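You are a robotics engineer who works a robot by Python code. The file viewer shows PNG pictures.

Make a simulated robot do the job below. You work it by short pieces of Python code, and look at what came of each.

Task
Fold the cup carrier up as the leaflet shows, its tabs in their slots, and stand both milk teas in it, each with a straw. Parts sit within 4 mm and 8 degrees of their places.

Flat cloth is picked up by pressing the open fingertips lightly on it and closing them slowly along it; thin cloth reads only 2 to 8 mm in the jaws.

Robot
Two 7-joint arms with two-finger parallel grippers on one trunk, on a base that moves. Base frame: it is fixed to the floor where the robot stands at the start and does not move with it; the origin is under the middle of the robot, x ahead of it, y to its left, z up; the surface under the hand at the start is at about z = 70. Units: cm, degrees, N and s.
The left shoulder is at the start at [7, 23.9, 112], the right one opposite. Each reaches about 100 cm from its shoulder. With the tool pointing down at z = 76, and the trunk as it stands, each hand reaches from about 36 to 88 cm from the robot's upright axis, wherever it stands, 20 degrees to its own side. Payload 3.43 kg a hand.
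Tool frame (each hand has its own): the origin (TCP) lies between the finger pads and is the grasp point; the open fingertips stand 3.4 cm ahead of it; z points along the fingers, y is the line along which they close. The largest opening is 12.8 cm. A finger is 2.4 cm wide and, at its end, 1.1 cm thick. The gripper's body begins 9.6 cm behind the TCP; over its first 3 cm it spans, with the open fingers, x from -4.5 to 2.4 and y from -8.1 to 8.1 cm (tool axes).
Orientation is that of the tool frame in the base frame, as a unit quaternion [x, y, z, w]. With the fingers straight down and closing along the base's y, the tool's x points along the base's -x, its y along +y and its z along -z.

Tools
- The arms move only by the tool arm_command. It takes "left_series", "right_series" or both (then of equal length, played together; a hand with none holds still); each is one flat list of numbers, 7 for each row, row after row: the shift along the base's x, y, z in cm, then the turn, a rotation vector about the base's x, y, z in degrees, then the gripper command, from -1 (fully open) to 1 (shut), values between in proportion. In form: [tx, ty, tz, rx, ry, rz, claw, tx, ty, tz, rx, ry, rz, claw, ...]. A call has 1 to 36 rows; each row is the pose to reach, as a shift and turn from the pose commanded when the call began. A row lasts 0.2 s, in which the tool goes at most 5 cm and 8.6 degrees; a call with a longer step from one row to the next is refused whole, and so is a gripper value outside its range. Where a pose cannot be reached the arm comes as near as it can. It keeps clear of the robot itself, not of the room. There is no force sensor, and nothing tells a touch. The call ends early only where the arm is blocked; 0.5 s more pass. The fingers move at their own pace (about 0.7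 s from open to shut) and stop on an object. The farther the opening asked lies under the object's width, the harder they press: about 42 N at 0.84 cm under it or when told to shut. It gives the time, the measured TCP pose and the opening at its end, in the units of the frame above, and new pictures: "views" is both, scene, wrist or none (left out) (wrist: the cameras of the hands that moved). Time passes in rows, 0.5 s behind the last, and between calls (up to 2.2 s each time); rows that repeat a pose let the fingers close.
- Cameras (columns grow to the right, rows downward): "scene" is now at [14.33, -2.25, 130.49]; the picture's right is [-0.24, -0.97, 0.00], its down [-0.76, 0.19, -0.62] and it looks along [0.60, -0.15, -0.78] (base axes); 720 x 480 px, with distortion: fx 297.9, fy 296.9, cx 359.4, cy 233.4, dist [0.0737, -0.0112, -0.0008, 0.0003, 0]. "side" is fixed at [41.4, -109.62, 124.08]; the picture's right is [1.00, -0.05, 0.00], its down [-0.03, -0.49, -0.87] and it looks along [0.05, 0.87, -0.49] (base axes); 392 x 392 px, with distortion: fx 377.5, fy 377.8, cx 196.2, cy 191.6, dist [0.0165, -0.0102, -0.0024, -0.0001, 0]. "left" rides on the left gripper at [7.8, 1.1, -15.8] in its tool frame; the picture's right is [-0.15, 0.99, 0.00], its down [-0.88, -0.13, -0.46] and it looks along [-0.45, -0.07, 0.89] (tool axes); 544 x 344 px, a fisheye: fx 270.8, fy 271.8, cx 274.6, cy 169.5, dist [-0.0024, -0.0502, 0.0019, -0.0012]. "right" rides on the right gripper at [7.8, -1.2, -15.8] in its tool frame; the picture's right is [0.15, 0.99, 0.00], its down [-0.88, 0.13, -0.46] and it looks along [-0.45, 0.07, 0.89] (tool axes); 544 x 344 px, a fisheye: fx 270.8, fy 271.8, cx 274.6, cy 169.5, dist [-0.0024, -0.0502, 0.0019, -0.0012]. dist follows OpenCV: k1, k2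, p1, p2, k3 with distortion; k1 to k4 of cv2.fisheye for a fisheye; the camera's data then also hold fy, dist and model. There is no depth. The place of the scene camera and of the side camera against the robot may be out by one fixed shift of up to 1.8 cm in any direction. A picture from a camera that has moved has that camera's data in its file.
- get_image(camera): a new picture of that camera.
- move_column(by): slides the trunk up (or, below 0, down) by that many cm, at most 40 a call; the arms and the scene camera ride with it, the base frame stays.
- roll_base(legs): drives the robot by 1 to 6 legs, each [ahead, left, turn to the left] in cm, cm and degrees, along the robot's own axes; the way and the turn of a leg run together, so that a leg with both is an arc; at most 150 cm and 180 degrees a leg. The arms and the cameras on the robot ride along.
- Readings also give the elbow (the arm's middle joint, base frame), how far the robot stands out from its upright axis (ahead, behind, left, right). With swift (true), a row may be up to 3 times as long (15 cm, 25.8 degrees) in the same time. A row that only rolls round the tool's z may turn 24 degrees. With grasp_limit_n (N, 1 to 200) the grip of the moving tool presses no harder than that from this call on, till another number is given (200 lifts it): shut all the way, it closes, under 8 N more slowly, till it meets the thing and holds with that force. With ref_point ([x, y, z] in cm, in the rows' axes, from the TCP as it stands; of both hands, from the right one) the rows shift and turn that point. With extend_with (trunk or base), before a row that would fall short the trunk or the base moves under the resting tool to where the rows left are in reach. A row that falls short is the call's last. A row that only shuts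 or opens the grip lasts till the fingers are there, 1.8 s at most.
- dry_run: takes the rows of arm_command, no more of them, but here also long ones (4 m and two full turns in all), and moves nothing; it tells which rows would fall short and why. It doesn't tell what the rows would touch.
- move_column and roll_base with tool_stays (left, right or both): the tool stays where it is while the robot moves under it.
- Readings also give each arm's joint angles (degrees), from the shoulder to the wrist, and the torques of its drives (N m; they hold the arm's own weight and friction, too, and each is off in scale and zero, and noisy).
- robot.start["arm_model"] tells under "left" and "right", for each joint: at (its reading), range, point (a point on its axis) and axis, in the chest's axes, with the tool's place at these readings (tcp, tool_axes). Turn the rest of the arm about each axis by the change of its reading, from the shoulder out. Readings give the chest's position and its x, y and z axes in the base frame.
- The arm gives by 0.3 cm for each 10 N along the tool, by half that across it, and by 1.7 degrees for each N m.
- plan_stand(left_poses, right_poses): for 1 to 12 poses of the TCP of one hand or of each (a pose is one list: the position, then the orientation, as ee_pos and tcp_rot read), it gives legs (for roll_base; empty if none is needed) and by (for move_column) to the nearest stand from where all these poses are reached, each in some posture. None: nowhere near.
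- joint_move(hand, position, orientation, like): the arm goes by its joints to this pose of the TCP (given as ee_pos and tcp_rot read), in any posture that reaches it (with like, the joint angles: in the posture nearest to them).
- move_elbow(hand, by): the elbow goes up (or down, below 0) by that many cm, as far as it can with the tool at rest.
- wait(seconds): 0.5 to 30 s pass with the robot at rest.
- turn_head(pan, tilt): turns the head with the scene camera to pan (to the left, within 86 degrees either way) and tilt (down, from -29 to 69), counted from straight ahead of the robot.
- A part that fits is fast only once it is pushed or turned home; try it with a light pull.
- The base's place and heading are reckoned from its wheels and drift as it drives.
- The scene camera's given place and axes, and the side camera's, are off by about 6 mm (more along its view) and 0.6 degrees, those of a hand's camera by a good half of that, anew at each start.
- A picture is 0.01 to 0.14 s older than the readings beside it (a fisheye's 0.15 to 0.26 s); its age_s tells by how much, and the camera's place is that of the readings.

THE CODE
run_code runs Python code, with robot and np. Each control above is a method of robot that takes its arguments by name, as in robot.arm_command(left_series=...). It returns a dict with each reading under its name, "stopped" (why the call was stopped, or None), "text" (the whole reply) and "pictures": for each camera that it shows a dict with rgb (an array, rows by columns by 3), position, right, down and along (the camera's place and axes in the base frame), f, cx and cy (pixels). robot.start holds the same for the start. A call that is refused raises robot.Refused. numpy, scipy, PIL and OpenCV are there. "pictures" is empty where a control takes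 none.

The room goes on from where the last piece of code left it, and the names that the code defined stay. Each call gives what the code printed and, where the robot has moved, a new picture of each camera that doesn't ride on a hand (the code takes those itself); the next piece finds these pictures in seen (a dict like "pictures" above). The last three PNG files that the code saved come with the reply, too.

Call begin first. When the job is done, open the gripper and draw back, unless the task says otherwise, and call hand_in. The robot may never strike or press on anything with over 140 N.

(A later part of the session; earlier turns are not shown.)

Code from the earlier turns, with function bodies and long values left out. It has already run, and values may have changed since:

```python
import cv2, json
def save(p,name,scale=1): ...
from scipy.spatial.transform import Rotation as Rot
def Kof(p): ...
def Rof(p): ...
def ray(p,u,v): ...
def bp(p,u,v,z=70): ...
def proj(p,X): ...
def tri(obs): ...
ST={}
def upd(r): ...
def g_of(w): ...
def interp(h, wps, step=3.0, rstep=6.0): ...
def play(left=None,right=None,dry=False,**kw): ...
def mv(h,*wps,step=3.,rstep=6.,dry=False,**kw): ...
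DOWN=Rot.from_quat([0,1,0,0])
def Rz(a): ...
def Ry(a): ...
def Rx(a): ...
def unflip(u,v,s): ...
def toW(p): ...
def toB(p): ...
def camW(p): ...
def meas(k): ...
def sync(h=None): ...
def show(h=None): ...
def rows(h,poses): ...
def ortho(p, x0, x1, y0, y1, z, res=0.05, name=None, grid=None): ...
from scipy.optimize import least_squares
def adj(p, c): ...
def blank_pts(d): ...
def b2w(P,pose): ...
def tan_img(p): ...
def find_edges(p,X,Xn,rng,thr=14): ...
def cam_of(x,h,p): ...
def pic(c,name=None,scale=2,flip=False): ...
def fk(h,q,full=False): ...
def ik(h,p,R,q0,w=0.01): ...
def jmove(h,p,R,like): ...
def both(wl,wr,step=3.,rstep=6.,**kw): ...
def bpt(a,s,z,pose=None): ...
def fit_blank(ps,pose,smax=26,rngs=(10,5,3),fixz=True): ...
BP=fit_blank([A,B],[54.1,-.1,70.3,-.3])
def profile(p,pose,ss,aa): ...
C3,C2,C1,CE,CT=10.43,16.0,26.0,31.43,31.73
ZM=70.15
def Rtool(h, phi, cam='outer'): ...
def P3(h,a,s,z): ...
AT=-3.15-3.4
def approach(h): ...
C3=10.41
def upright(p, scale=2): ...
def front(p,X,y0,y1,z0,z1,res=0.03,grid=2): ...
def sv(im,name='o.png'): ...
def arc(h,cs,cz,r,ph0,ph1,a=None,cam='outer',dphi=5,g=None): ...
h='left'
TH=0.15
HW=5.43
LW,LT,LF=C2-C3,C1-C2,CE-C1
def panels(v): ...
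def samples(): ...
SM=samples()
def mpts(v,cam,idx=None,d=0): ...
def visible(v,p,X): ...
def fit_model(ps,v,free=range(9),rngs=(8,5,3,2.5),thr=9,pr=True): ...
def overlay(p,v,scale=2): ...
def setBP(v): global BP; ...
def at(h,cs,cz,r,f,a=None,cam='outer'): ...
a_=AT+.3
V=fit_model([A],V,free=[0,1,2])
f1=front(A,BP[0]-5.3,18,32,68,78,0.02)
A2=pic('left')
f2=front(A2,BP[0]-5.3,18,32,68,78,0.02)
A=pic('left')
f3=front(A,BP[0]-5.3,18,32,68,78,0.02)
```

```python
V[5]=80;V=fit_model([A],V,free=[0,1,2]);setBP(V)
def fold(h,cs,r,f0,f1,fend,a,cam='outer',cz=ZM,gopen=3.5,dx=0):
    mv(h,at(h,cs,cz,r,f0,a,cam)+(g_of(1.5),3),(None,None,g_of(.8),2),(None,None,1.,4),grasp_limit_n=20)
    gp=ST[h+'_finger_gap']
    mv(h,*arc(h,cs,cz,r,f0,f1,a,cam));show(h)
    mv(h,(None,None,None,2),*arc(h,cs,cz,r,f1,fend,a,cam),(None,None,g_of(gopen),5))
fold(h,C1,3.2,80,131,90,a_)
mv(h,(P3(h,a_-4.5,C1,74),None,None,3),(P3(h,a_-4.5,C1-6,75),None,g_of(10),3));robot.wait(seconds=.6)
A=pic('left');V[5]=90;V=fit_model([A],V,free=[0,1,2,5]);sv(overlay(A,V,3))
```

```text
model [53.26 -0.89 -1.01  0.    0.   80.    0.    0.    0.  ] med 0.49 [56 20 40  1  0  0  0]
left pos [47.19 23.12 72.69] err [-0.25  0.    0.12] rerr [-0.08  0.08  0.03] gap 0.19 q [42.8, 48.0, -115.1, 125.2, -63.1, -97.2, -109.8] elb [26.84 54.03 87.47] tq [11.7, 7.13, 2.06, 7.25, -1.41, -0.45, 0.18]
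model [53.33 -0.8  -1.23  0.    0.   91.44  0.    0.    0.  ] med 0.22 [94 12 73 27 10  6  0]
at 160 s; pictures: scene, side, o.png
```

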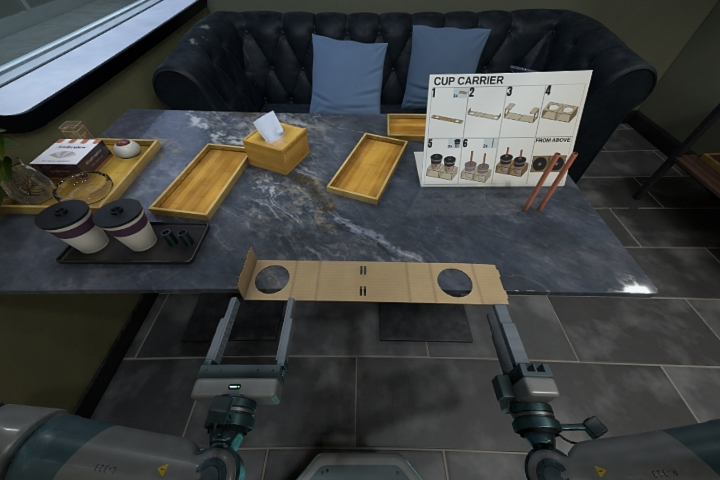

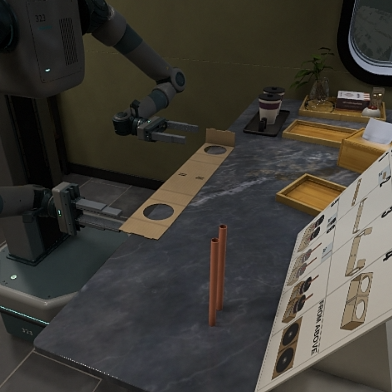

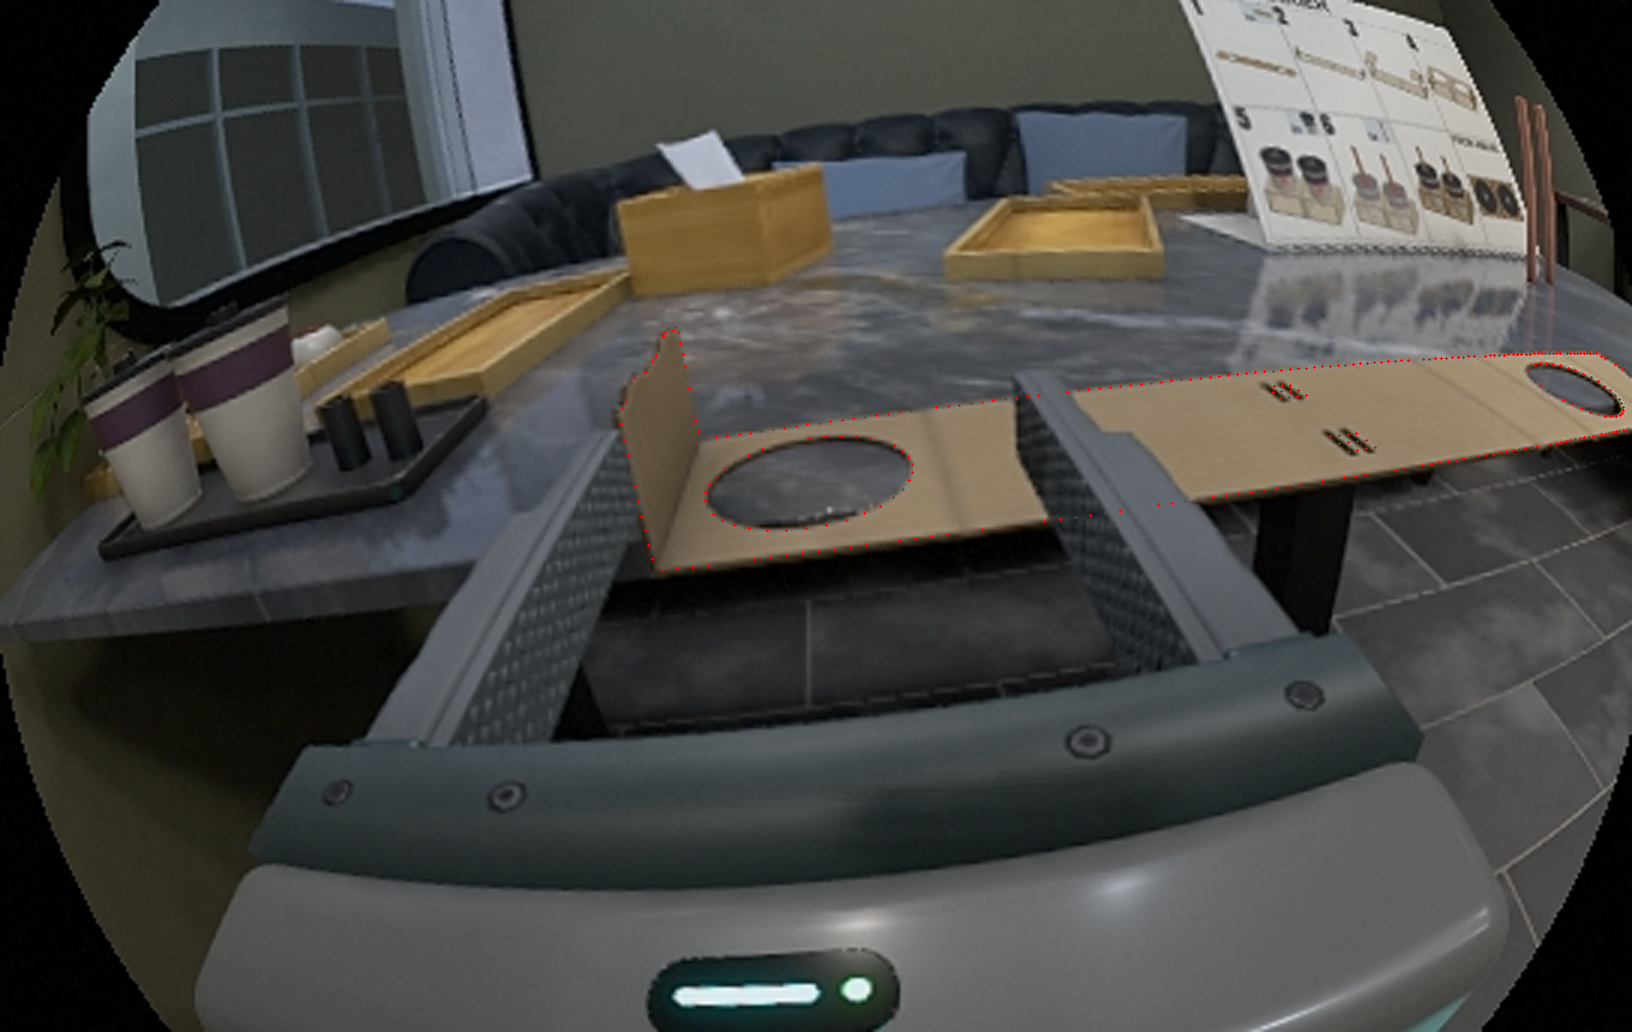

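```python
NOM=np.array([54.2,0,-0.45])
h='right';setBP(V)
mv(h,(P3(h,AT-3.5,29.2,ZM),Rtool(h,0),g_of(3),2),(P3(h,AT,29.2,ZM),None,None,4),(None,None,g_of(1.0),2),(None,None,1.,4),grasp_limit_n=20);show(h)
setBP(NOM)
mv(h,(P3(h,AT,29.2,ZM+.03),Rtool(h,0),None,5));show(h)
mv(h,*arc(h,C1,ZM,3.2,0,128,AT));show(h)
mv(h,(None,None,None,2),*arc(h,C1,ZM,3.2,128,88,AT),(None,None,g_of(3.5),5))
mv(h,(P3(h,AT-4.5,C1,74),None,None,3),(P3(h,AT-4.5,C1-6,75),None,g_of(10),3));robot.wait(seconds=.6)
A,B=pic('left'),pic('right');V[:3]=NOM;V[8]=88;V=fit_model([A,B],V,free=[0,1,2,5,8]);sv(np.vstack([overlay(A,V,2),overlay(B,V,2)]))
```

```text
right pos [ 46.06 -29.84  70.16] err [-0.1   0.02  0.01] rerr [ 0.14 -0.38 -0.13] gap 0.19 q [38.8, 55.0, -113.8, 121.1, -66.8, -94.5, 29.2] elb [ 23.22 -57.62  88.94] tq [5.94, 8.35, 3.37, 4.89, -0.42, -0.3, -0.14]
right pos [ 47.48 -29.27  70.12] err [ 0.06 -0.12 -0.06] rerr [ 0.07 -0.04  0.14] gap 0.19 q [39.8, 54.6, -113.1, 120.6, -65.6, -92.5, 29.1] elb [ 23.49 -56.92  88.97] tq [7.66, 8.77, 4.47, 5.56, -0.99, -0.35, -0.16]
right pos [ 47.51 -24.03  72.73] err [ 0.05 -0.05  0.06] rerr [ 0.08 -0.36  0.05] gap 0.19 q [41.8, 48.6, -113.8, 124.8, -63.2, -97.8, -106.7] elb [ 26.58 -53.81  87.72] tq [7.13, 7.25, 3.6, 4.96, -0.13, -0.22, -0.27]
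model [54.38 -0.37 -0.09  0.    0.   87.86  0.    0.   89.09] med 0.34 [157  23  67  13  23  68  17]
at 177 s; pictures: scene, side, o.png
```

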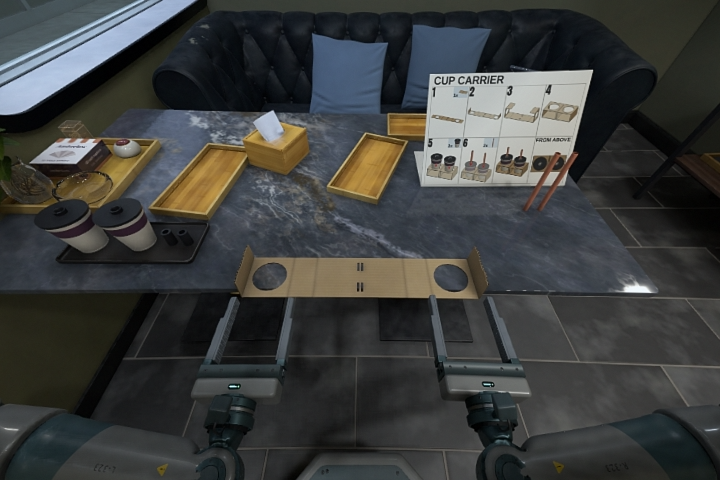

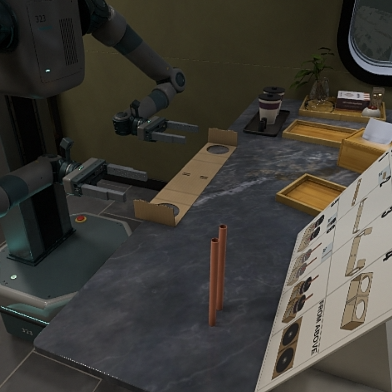

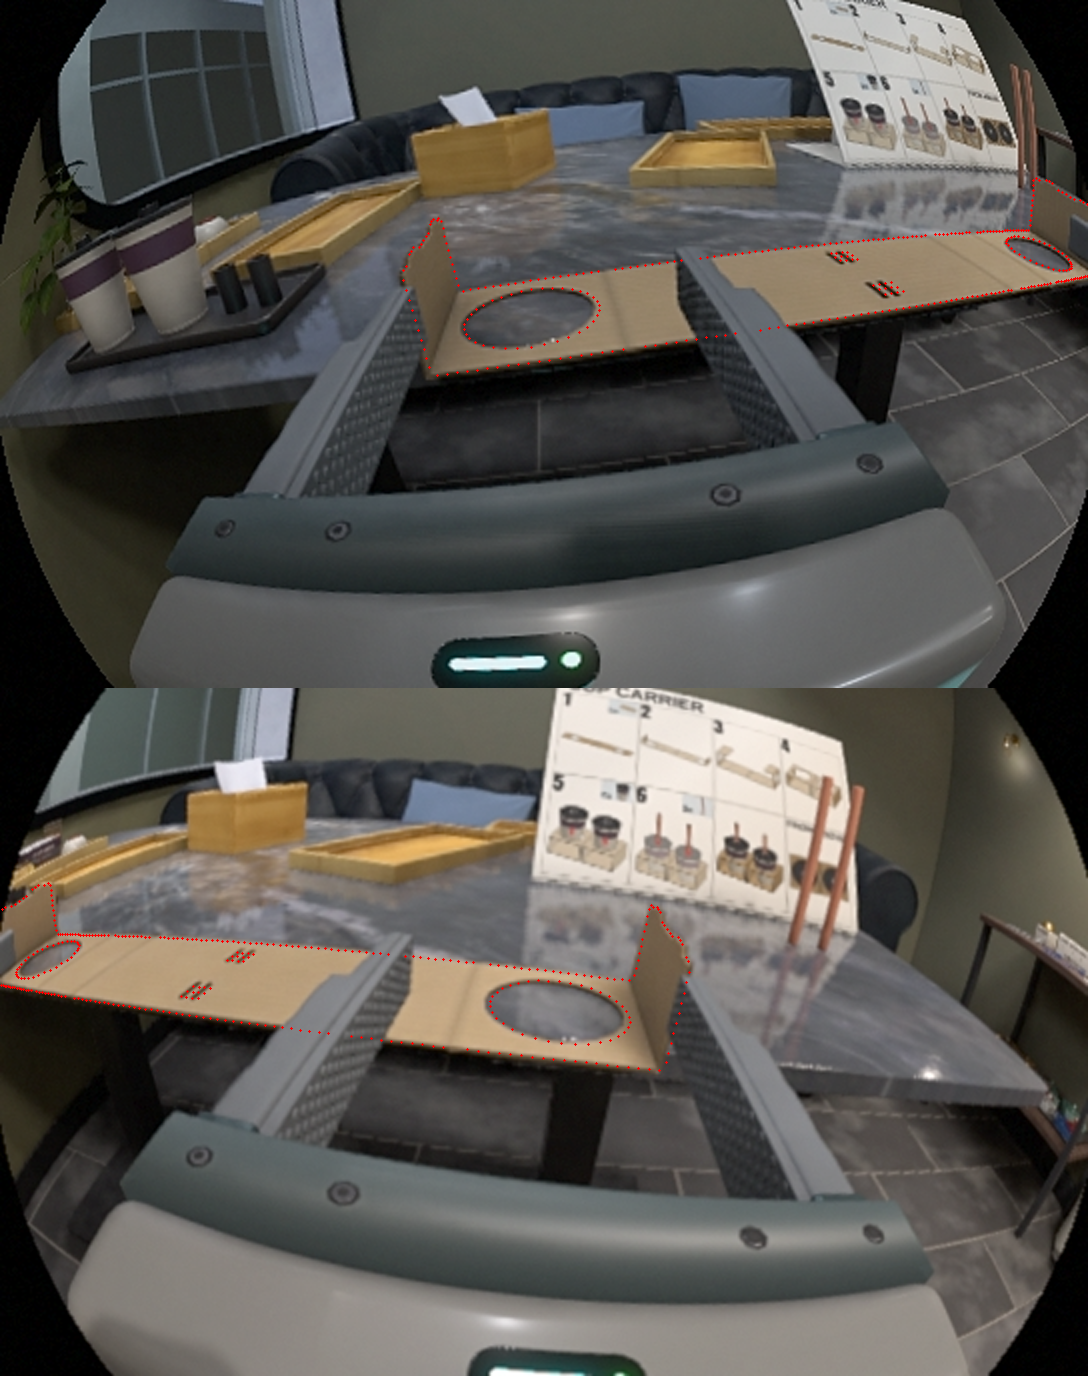

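```python
VL=fit_model([A],V,free=[0,1,2,5]);VR=fit_model([B],V,free=[0,1,2,8])
h='left';setBP(VL)
mv(h,(P3(h,AT-4.5,23,74),None,g_of(3),3),(P3(h,AT-4,23,ZM),Rtool(h,0)),(P3(h,AT,23,ZM),None,None,4));show(h)
mv(h,(None,None,g_of(1.0),2),(None,None,1.,4),grasp_limit_n=20);show(h)
setBP(NOM)
mv(h,(P3(h,AT+.15,23,ZM),Rtool(h,0),None,3))
mv(h,*arc(h,C2,ZM-.05,7,0,129,AT+.15));show(h)
A2=pic('left');B2=pic('right')
mv(h,(None,None,None,2),*arc(h,C2,ZM-.05,7,129,89,AT+.15),(None,None,g_of(2.5),5))
mv(h,(P3(h,AT-4.5,C2,77),None,None,3),(P3(h,AT-5.5,C2+5,76),None,g_of(12),3));robot.wait(seconds=.6)
A,B=pic('left'),pic('right');V=np.r_[NOM,0,89,VL[5],0,0,VR[8]];VL=fit_model([A],V,free=[0,1,2,4,5]);VR=fit_model([B],VL,free=[0,1,2,4,5,8]);sv(np.vstack([overlay(A,VL,2),overlay(B,VR,2)]))
```

```text
model [54.25 -0.15 -0.5   0.    0.   89.76  0.    0.   89.09] med 0.2 [77 15 72 16 10 13  0]
model [54.57 -0.1  -0.56  0.    0.   87.86  0.    0.   89.73] med 0.25 [89  9  7  0 14 71  6]
left pos [47.8  23.05 70.2 ] err [-0.11  0.15  0.05] rerr [ 0.    0.   -0.32] gap 3.01 q [27.5, 49.0, -96.1, 120.7, -67.4, -85.6, 18.6] elb [20.87 54.15 83.68] tq [10.36, 8.84, 2.92, 8.17, -1.85, -0.38, 0.24]
left pos [47.71 22.94 70.24] err [-0.2   0.03  0.09] rerr [ 0.02 -0.11 -0.21] gap 0.24 q [27.4, 48.9, -96.0, 120.7, -67.6, -85.6, 18.5] elb [20.42 54.11 83.8 ] tq [10.46, 9.0, 2.96, 8.18, -1.84, -0.35, 0.33]
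left pos [47.81 11.76 75.72] err [-0.08  0.12  0.18] rerr [-0.06 -0.39  0.07] gap 0.25 q [35.2, 33.8, -101.7, 126.2, -61.7, -98.9, -125.9] elb [28.05 45.17 80.34] tq [11.94, 3.39, 2.18, 6.87, -0.66, -0.23, 0.34]
model [ 54.39   0.09   0.33   0.    85.51 115.38   0.     0.    89.73] med 0.11 [70 14  2  0 10 12  0]
model [ 54.78   0.12  -0.22   0.    90.66 126.27   0.     0.    86.89] med 0.26 [88 10  8  2 14 74  5]
at 196 s; pictures: scene, side, o.png
```

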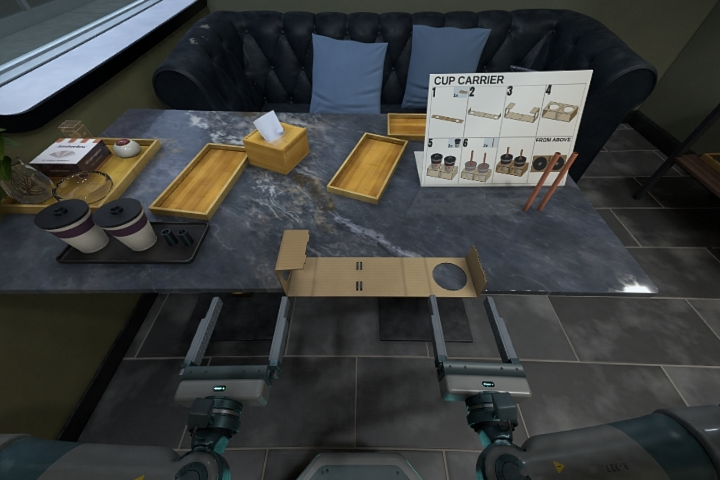

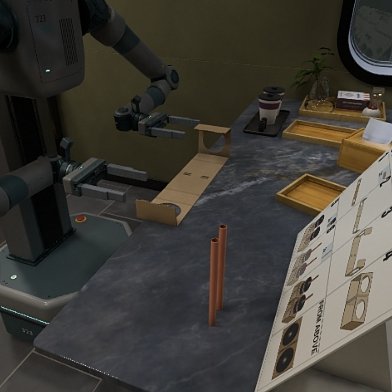

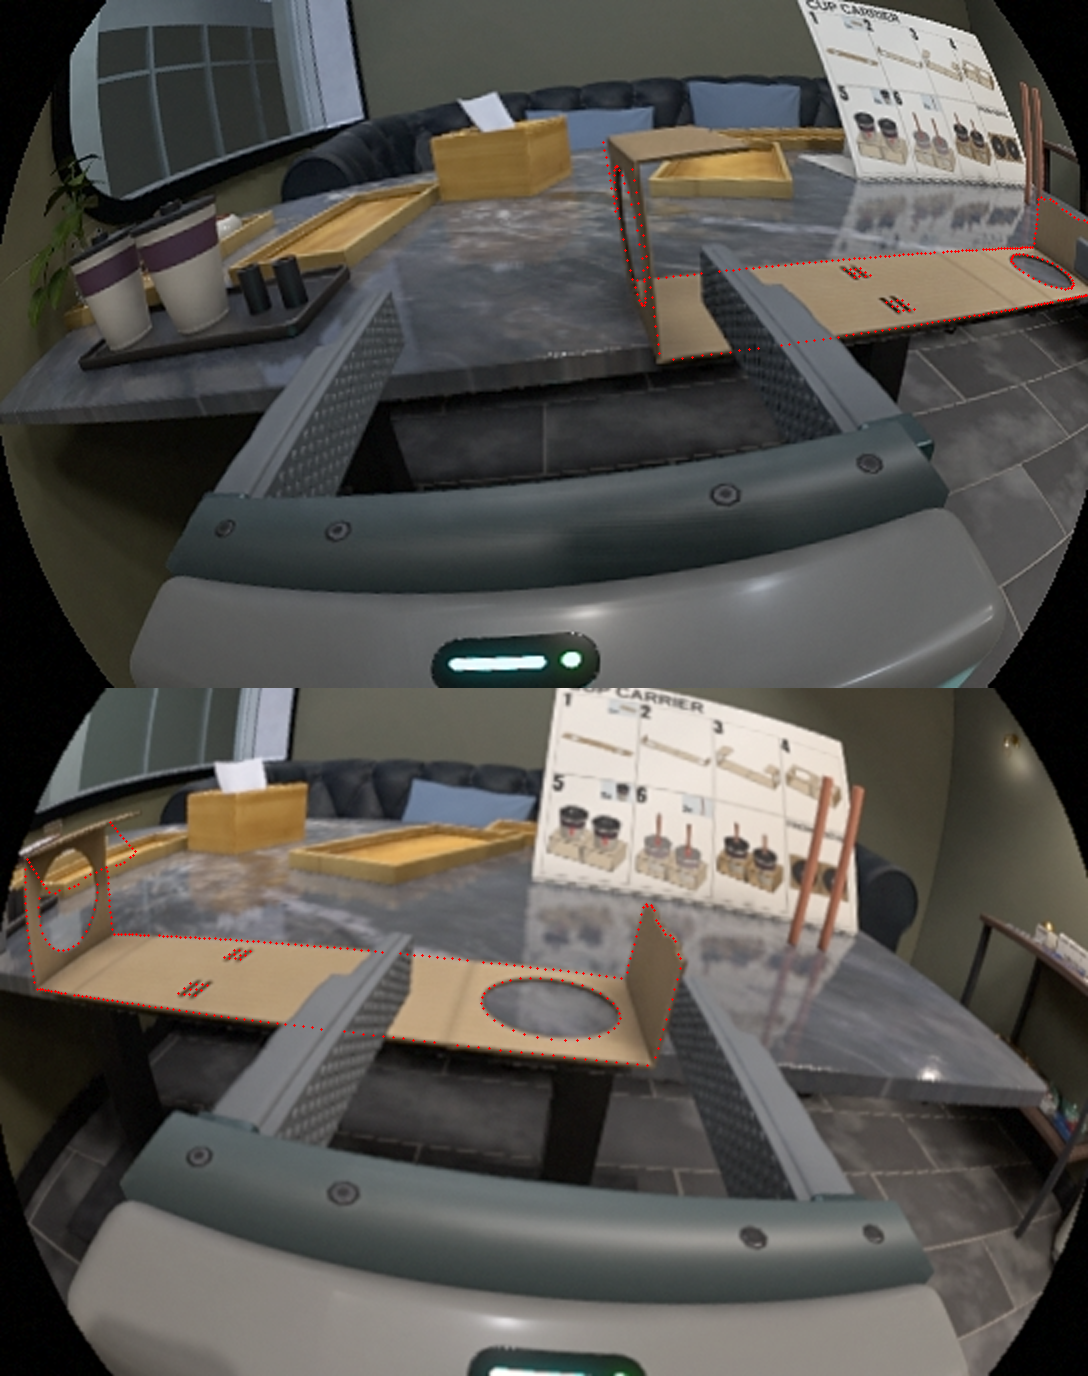

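```python
h='right';setBP([54.6,0.1,-0.2])
mv(h,(P3(h,AT-4.5,23,74),None,g_of(3),3),(P3(h,AT-4,23,ZM),Rtool(h,0)),(P3(h,AT-.3,23,ZM),None,None,4));show(h)
mv(h,(None,None,g_of(1.0),2),(None,None,1.,4),grasp_limit_n=20);show(h)
setBP(NOM+[.3,0,0])
mv(h,(P3(h,AT-.3,23,ZM),Rtool(h,0),None,3))
mv(h,*arc(h,C2,ZM,7,0,129,AT-.3));show(h)
mv(h,(None,None,None,2),*arc(h,C2,ZM,7,129,89,AT-.3),(None,None,g_of(2.5),5))
mv(h,(P3(h,AT-4.8,C2,77),None,None,3))
Rl=lambda h:Rz(BP[3])*Rtool(h,90)*Rot.from_euler('y',15,degrees=True)
both([(P3('left',AT-5.5,11,80),Rtool('left',90),-1,4)],[(P3('right',AT-5.5,11,80),Rtool('right',90),-1,4)]);show();robot.wait(seconds=.6)
A,B=pic('left'),pic('right');V=np.r_[NOM+[.3,0,0],0,90,90,0,90,90];VL=fit_model([A],V,free=[0,1,2,4,5,7,8],rngs=(5,3,2.5));VR=fit_model([B],V,free=[0,1,2,4,5,7,8],rngs=(5,3,2.5));sv(np.vstack([overlay(A,VL,2),overlay(B,VR,2)]))
```

```text
right pos [ 47.59 -22.84  70.06] err [-0.08  0.04 -0.09] rerr [-0.27  0.18 -0.04] gap 2.94 q [25.9, 48.4, -94.5, 120.8, -67.5, -86.2, 17.3] elb [ 20.58 -53.81  83.42] tq [6.91, 8.18, 5.39, 6.37, -1.24, -0.16, -0.18]
right pos [ 47.57 -22.85  70.11] err [-0.1   0.03 -0.04] rerr [-0.14  0.09 -0.04] gap 0.23 q [25.8, 48.4, -94.3, 120.8, -67.6, -86.2, 17.3] elb [ 20.58 -53.81  83.42] tq [6.3, 8.35, 5.23, 6.28, -1.31, -0.3, -0.13]
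right pos [ 47.55 -11.41  75.69] err [-0.01  0.13  0.1 ] rerr [-0.18 -0.24 -0.08] gap 0.26 q [33.7, 33.3, -100.1, 126.3, -62.3, -99.3, -127.6] elb [ 27.35 -45.01  79.41] tq [8.45, 2.73, 4.46, 5.88, -0.62, 0.46, -0.15]
left pos [42.28 11.33 80.01] err [-0.26  0.23  0.01] rerr [0.01 0.33 0.19] gap 12.77 q [24.2, 33.6, -94.2, 136.9, -69.0, -97.6, -101.0] elb [22.13 44.93 76.77] tq [9.95, 3.68, 2.2, 8.8, -1.94, 0.32, 0.34]
right pos [ 42.31 -10.86  79.98] err [-0.06  0.04 -0.02] rerr [ 0.13  0.19 -0.05] gap 12.76 q [23.1, 32.6, -92.8, 136.3, -69.4, -97.6, -101.8] elb [ 21.92 -44.2   76.27] tq [6.41, 3.25, 4.07, 6.41, -1.47, 0.5, -0.09]
model [54.49  0.17 -0.32  0.   88.36 89.48  0.   86.63 90.37] med 0.16 [67 20 10 11 19 17  3]
model [55.07 -0.29 -0.26  0.   82.99 84.01  0.   87.95 84.81] med 0.36 [49 20 19  0 19 22 26]
at 216 s; pictures: scene, side, o.png
```

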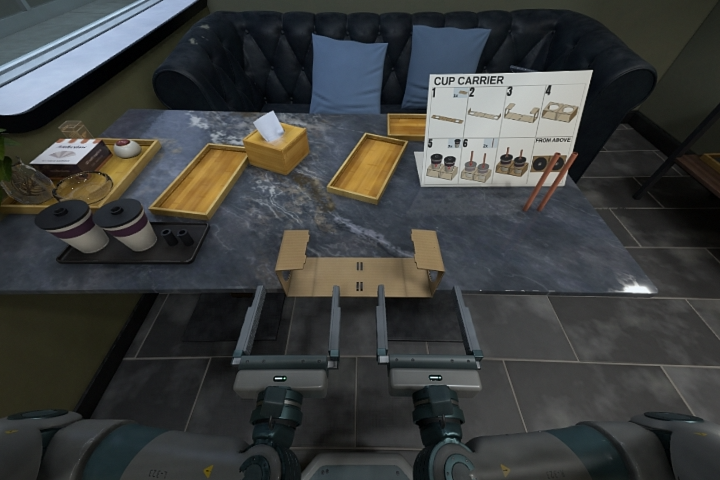

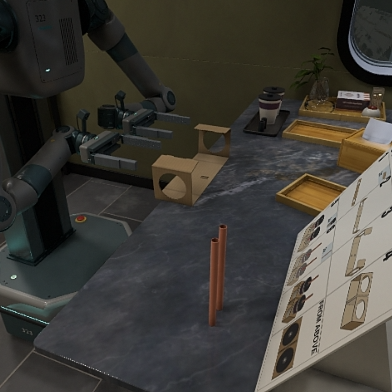

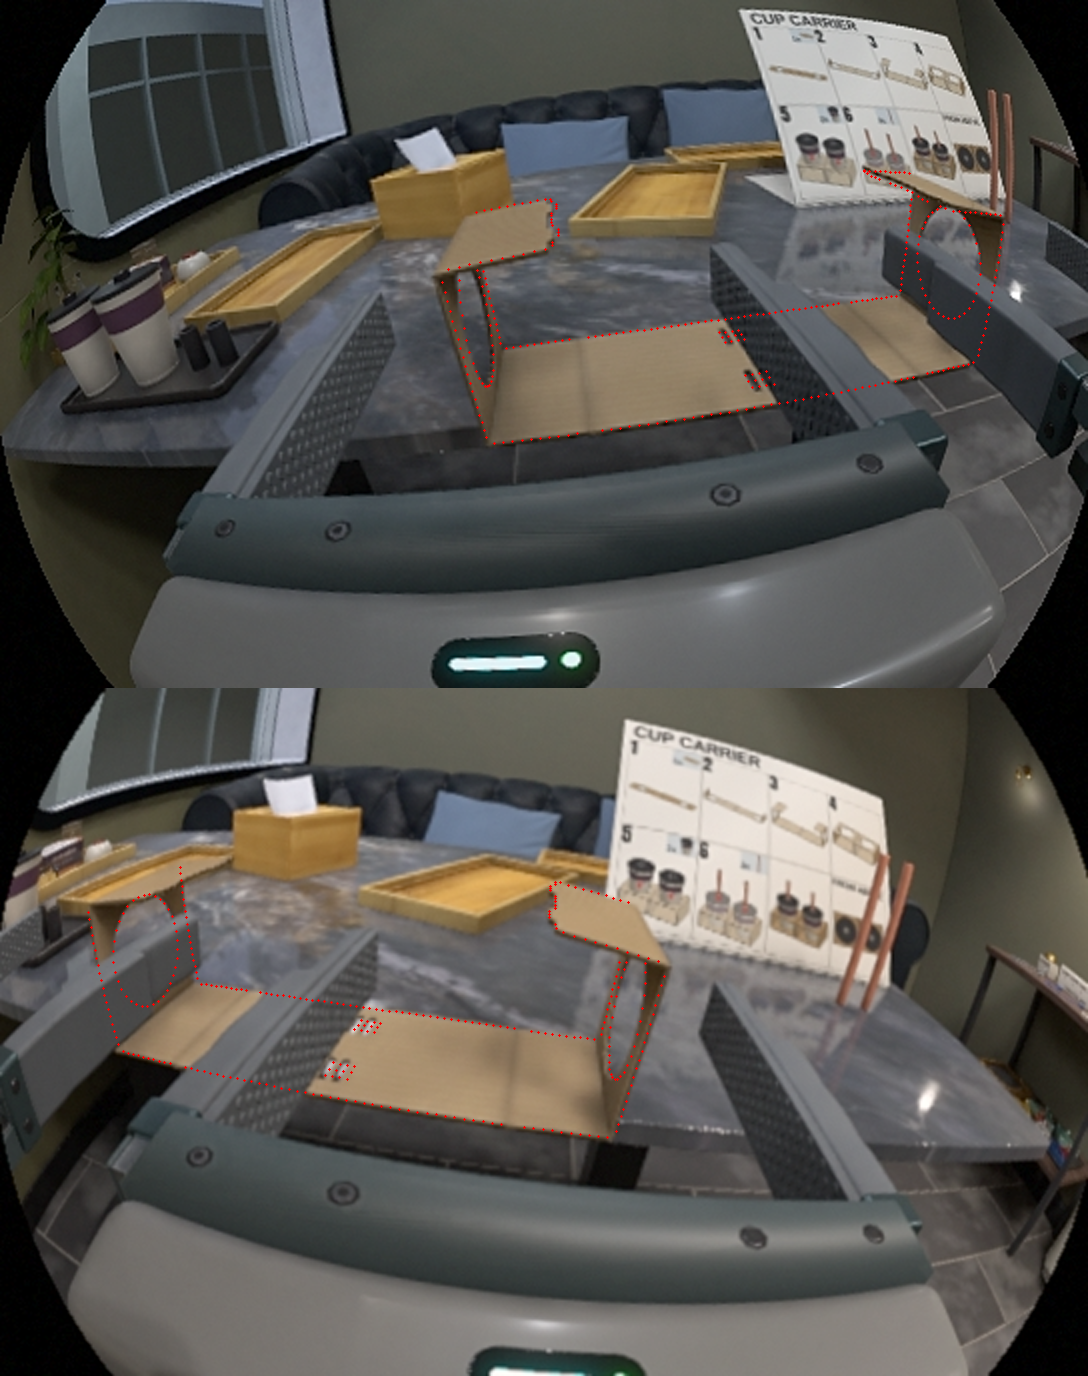

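```python
h='left';setBP([54.5,0.1,-0.3])
mv('right',(P3('right',AT-6.5,13,77),Rtool('right',90),g_of(1),3))
mv(h,(P3(h,AT-5,14,74),None,g_of(3),3),(P3(h,AT-4.5,13.2,ZM),Rtool(h,0)),(P3(h,AT,13.2,ZM),None,None,4));show(h)
mv(h,(None,None,g_of(1.0),2),(None,None,1.,4),grasp_limit_n=25);show(h)
RW=13.2-C3
mv(h,*arc(h,C3,ZM-.05,RW,0,75,AT));show(h);robot.wait(seconds=.6)
A,B=pic('left'),pic('right');V=np.r_[54.5,.1,-.3,75,89,89.5,0,88,88];VL=fit_model([A],V,free=[0,1,2,3,4,5],rngs=(5,3,2.5));VR=fit_model([B],VL,free=[0,1,2,3,4,5,7,8],rngs=(5,3,2.5));sv(np.vstack([overlay(A,VL,2),overlay(B,VR,2)]))
```

```text
left pos [47.79 13.53 70.24] err [-0.23  0.19  0.09] rerr [-0.02  0.11 -0.05] gap 2.96 q [17.7, 35.8, -83.3, 118.6, -69.1, -81.8, 5.1] elb [18.26 46.39 76.27] tq [9.7, 5.16, 2.59, 9.19, -1.79, -0.09, 0.23]
left pos [47.79 13.54 70.28] err [-0.22  0.21  0.13] rerr [-0.18  0.31 -0.07] gap 0.19 q [17.7, 35.9, -83.2, 118.8, -68.9, -81.8, 4.9] elb [18.26 46.39 76.27] tq [10.02, 4.09, 2.56, 8.91, -1.86, -0.1, 0.3]
left pos [47.89 11.29 73.1 ] err [-0.12  0.03  0.31] rerr [-0.68 -0.17 -0.32] gap 0.2 q [26.6, 33.7, -92.9, 121.9, -65.2, -90.7, -71.6] elb [23.6  44.85 77.66] tq [9.74, 4.31, 1.57, 6.02, -0.09, -0.13, 0.16]
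model [54.4   0.23 -0.44 74.51 87.54 84.88  0.   88.   88.  ] med 0.25 [85  0 36  2 20 33  0]
model [54.87  0.07 -0.82 73.72 86.43 90.47  0.   89.31 88.6 ] med 0.26 [95 13  0 29  6  0  2]
at 229 s; pictures: scene, side, o.png
```

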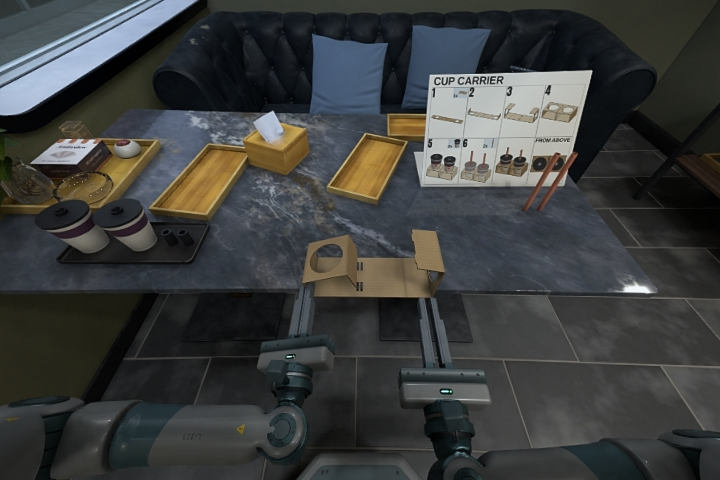

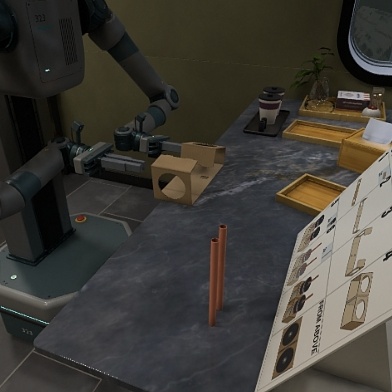

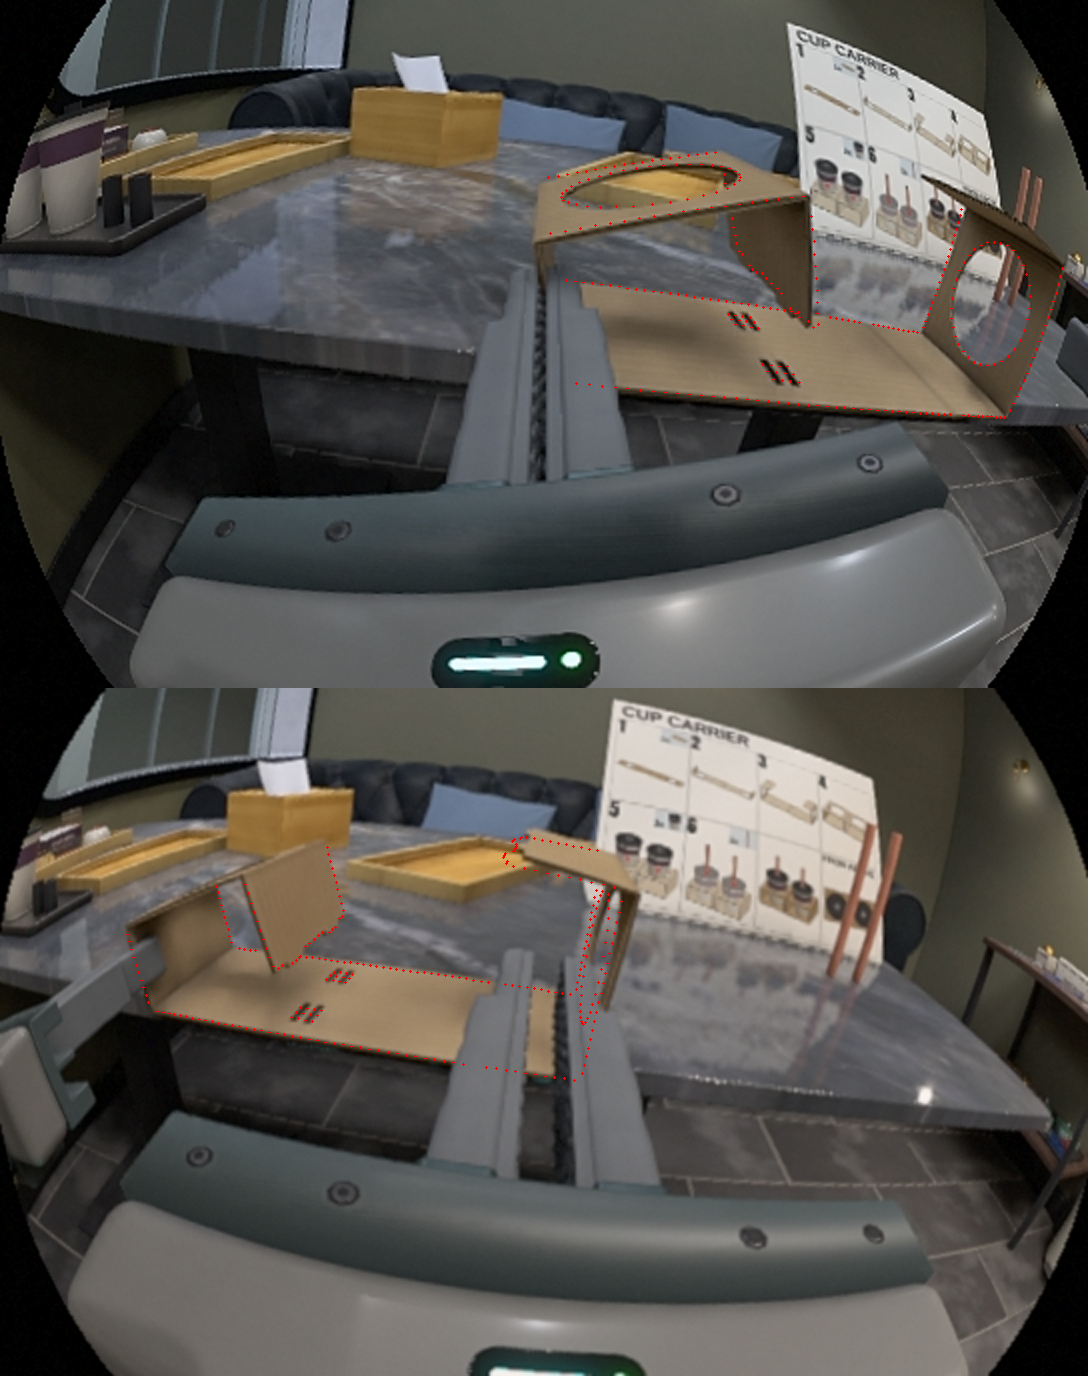

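```python
mv(h,*arc(h,C3,ZM+.08,RW,75,83,AT,dphi=3));show(h);robot.wait(seconds=.6)
A,B=pic('left'),pic('right')
def skel(p,v,y0,y1,z0,z1,res=0.015,a=-HW+.08):
    ys=np.arange(y1,y0,-res);zs=np.arange(z1,z0,-res);Y,Z=np.meshgrid(ys,zs)
    P=b2w(np.stack([np.full(Y.size,a),Y.ravel()],1),[v[0],v[1],0,v[2]]);P[:,2]=Z.ravel()
    uv=proj(p,P).astype(np.float32).reshape(Y.shape+(2,));im=cv2.remap(p['rgb'],uv[...,0],uv[...,1],cv2.INTER_CUBIC)
    im=(255*np.clip(im/190.,0,1)**0.75).astype(np.uint8)
    for q in panels(np.r_[0,0,0,v[3:]]):
        for l in np.r_[np.arange(0,q['L'],.5),q['L']]:
            X=q['o']+q['u']*l;cv2.circle(im,(int(round((y1-X[1])/res)),int(round((z1-X[2])/res))),2,(255,0,0),-1)
    for y in np.arange(np.ceil(y0),y1,1): cv2.putText(im,'%g'%y,(int(round((y1-y)/res))-5,14),0,0.45,(255,255,0),1)
    for z in np.arange(np.ceil(z0),z1,1): cv2.putText(im,'%g'%z,(2,int(round((z1-z)/res))+4),0,0.45,(255,255,0),1)
    return im
VL[3:6]=[82.5,87.5,89.5];VL=fit_model([A],VL,free=[0,1,2],rngs=(4,3,2.5));VR[3:6]=VL[3:6];VR=fit_model([B],VR,free=[0,1,2],rngs=(4,3,2.5))
sv(np.vstack([skel(A,VL,-4,13,69,79),skel(B,VR,-4,13,69,79)]))
```

```text
left pos [47.96 10.95 73.22] err [-0.04  0.06  0.22] rerr [-0.37 -0.11 -0.34] gap 0.2 q [27.4, 33.2, -93.7, 122.0, -64.8, -91.6, -80.1] elb [24.11 44.68 77.7 ] tq [11.29, 4.03, 2.18, 7.25, -1.27, -0.28, 0.13]
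model [54.26  0.34 -0.49 82.5  87.5  89.5   0.   88.   88.  ] med 0.26 [89  0 37  5 18 28  0]
model [54.88  0.12 -0.81 82.5  87.5  89.5   0.   89.31 88.6 ] med 0.33 [91 10 13 18  7  0  4]
at 230 s; pictures: scene, side, o.png
```

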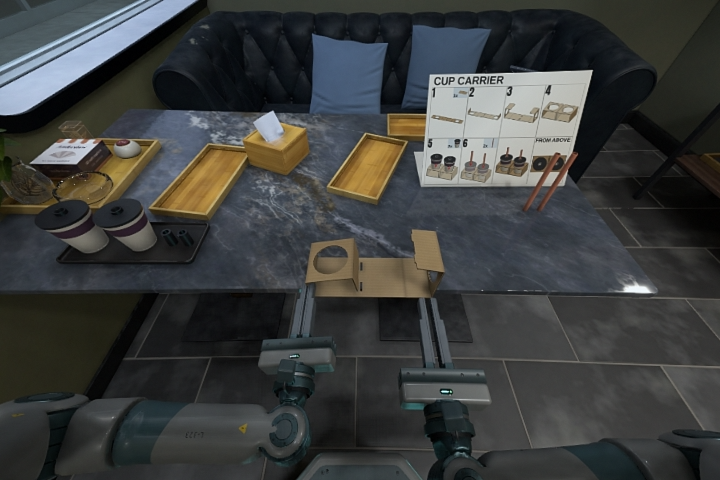

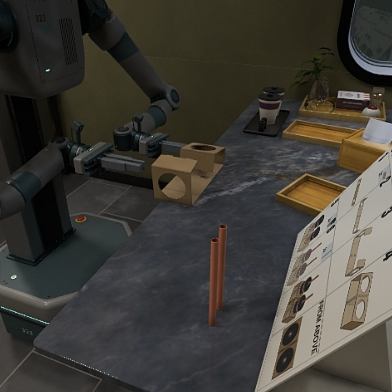

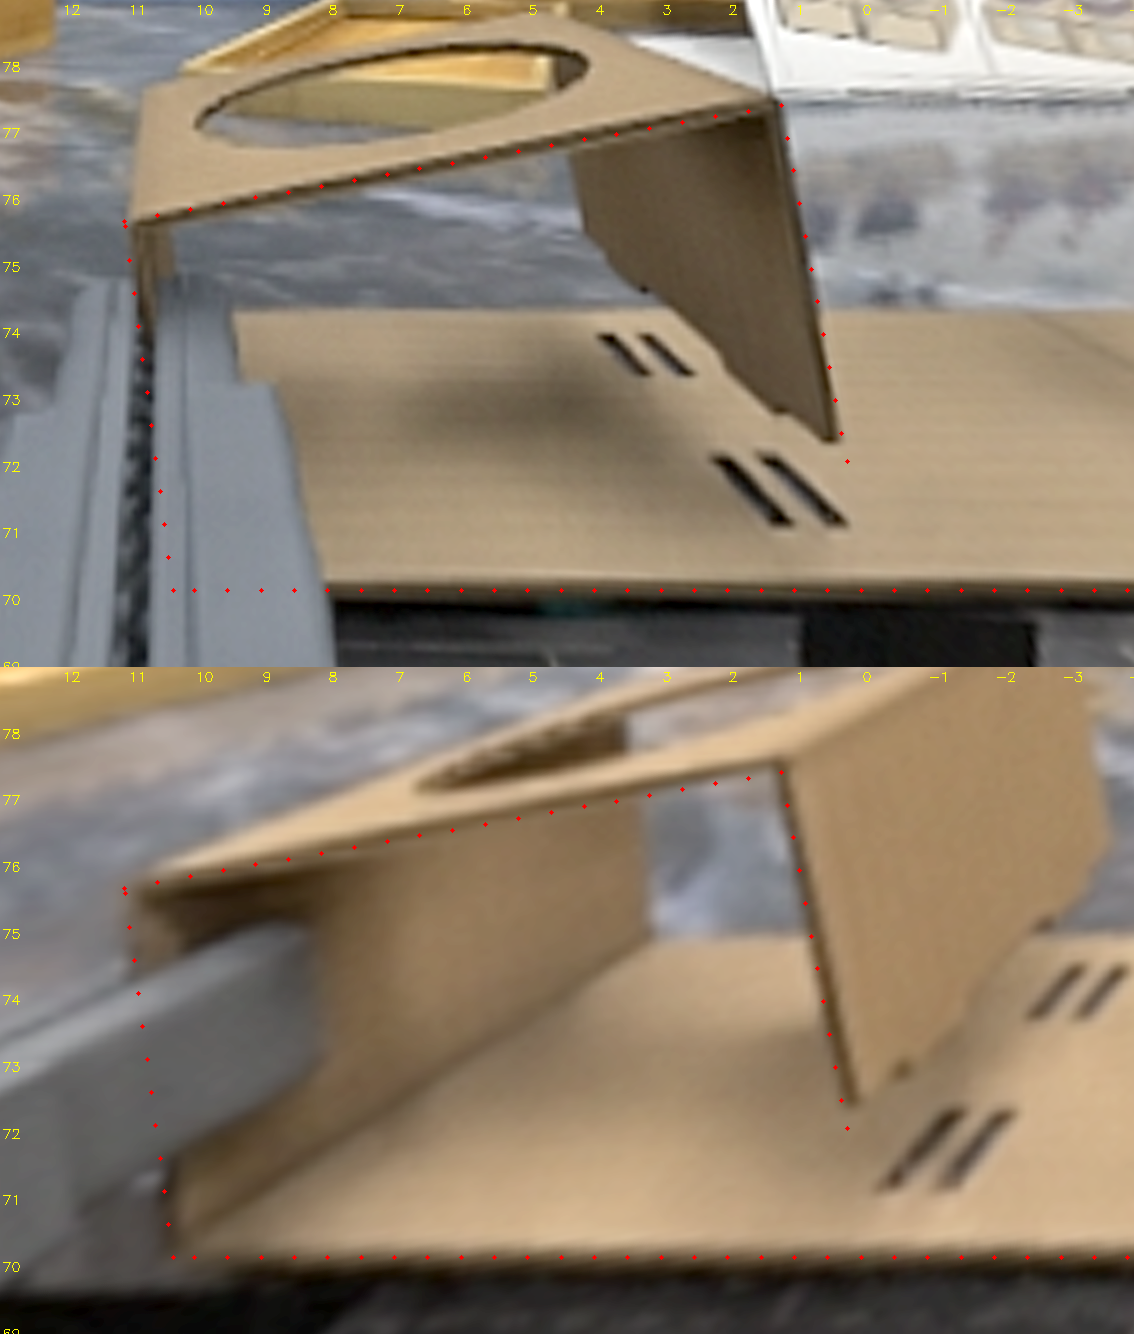

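```python
setBP([54.45,0.25,-0.5])
Rp=Rz(90+BP[3])*DOWN
wps=[([42,-26,77],Rtool('right',45)),([46,-30,76],Rtool('right',0)),([56,-30,80],Ry(45)*Rtool('right',0)),([56,-28,87],Rp,g_of(5.5)),([55,-10,88],Rp),(P3('left',0,1.4,86),Rp)]
r=mv('right',*wps,dry=True)
if 'every row' in r['text']:
    mv('right',*wps);show();robot.wait(seconds=.6)
    B=pic('right');sv(overlay(B,np.r_[BP[0],BP[1],BP[3],82.5,87.5,89.5,0,88,88],3))
```

```text
every row is in reach
left pos [47.9  11.06 73.09] err [-0.1   0.18  0.09] rerr [-0.43 -0.2  -0.23] gap 0.19 q [27.9, 33.2, -94.5, 122.2, -64.9, -92.2, -80.1] elb [24.48 44.92 77.78] tq [10.79, 4.04, 2.11, 7.43, -0.55, -0.04, 0.18]
right pos [54.49  1.49 86.03] err [ 0.03 -0.16  0.03] rerr [-0.25  0.03  0.  ] gap 5.52 q [81.1, 14.6, -80.5, 102.2, 82.9, -98.8, -3.1] elb [ 48.93 -31.55 105.1 ] tq [19.45, -0.28, 12.18, 2.04, 0.05, 0.22, -0.09]
at 240 s; pictures: scene, side, o.png
```

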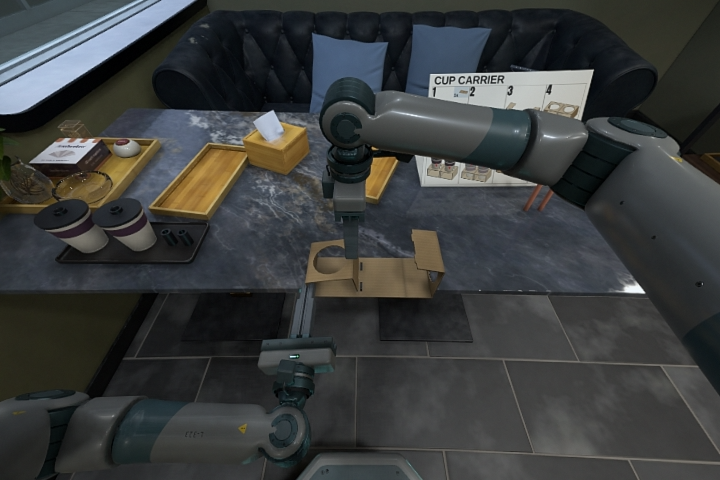

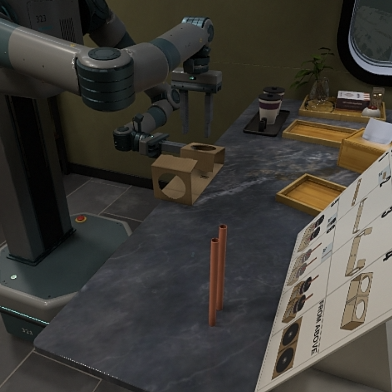

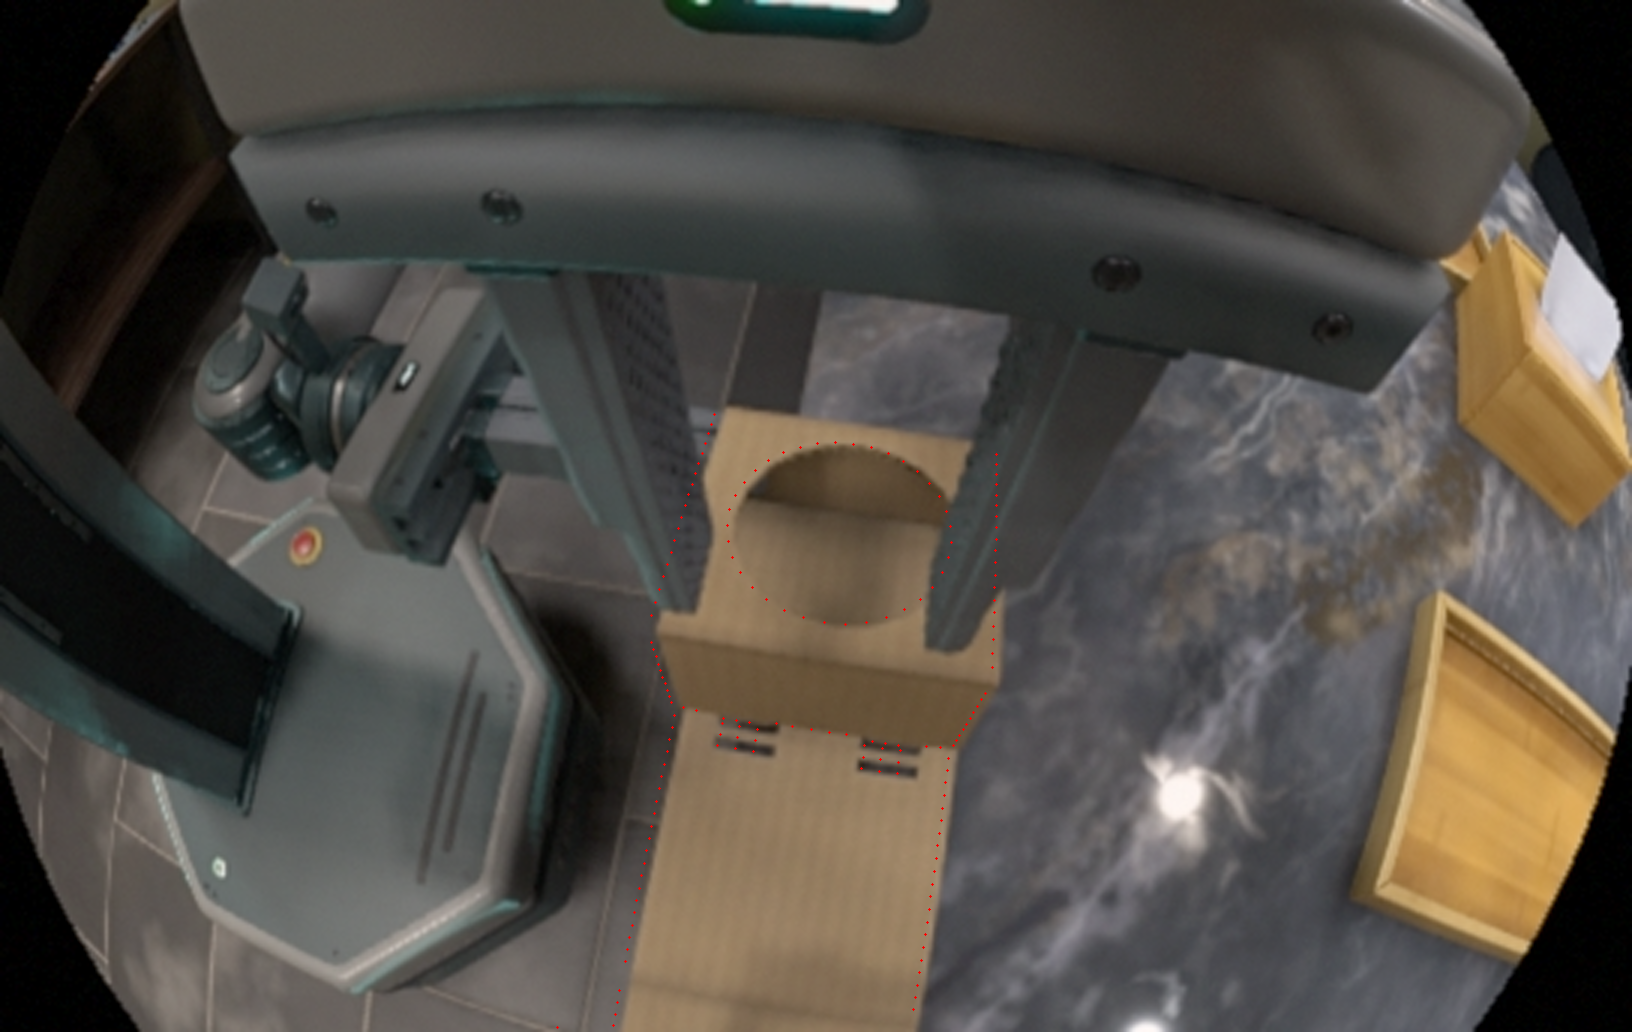

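```python
VB=fit_model([B],np.r_[54.65,0.05,-.5,82.5,87.5,89.5,0,88,88],free=[0,1,2,4],rngs=(4,3,2.5))
setBP([54.5,0.1,-0.3])
mv('left',*arc('left',C3,ZM+.08,RW,83,89,AT,dphi=2));show('left')
XP=np.array([VB[0],VB[1]+1.75])
mv('right',([XP[0],XP[1],81.5],Rp),([XP[0],XP[1],79.9],Rp,None,5));show('right');robot.wait(seconds=.6)
A,B=pic('left'),pic('right')
def zoom(p,X,w=50,scale=8):
    u,v=proj(p,X)[0];M=np.array([[1./scale,0,u-w],[0,1./scale,v-w]])
    im=cv2.warpAffine(p['rgb'],M,(2*w*scale,2*w*scale),flags=cv2.INTER_CUBIC|cv2.WARP_INVERSE_MAP)
    im=(255*np.clip(im/200.,0,1)**0.8).astype(np.uint8)
    up=Rof(p).T@np.array([0,0,1.]);k=int(round(np.degrees(np.arctan2(up[0],-up[1]))/90))%4
    return np.rot90(im,k).copy()
sv(np.hstack([zoom(A,[54,0.3,72],50),zoom(B,[54.6,0.3,71],50)]))
```

```text
model [54.75  0.17 -0.5  82.5  87.9  89.5   0.   88.   88.  ] med 0.18 [60  0 36 26  2  0  0]
left pos [47.84 10.75 73.19] err [-0.16  0.16  0.17] rerr [-0.33  0.04 -0.35] gap 0.19 q [28.4, 32.8, -95.0, 122.3, -64.4, -92.8, -86.3] elb [24.64 44.51 77.87] tq [10.33, 4.58, 1.48, 7.45, -0.64, -0.41, 0.19]
right pos [54.87  1.89 79.86] err [ 0.12 -0.03 -0.04] rerr [0.16 0.03 0.16] gap 5.52 q [76.4, 14.3, -83.6, 100.3, 77.3, -95.0, -4.7] elb [ 48.09 -31.02 101.48] tq [19.27, -0.06, 11.55, 2.59, 0.03, 0.21, -0.18]
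at 244 s; pictures: scene, side, o.png
```

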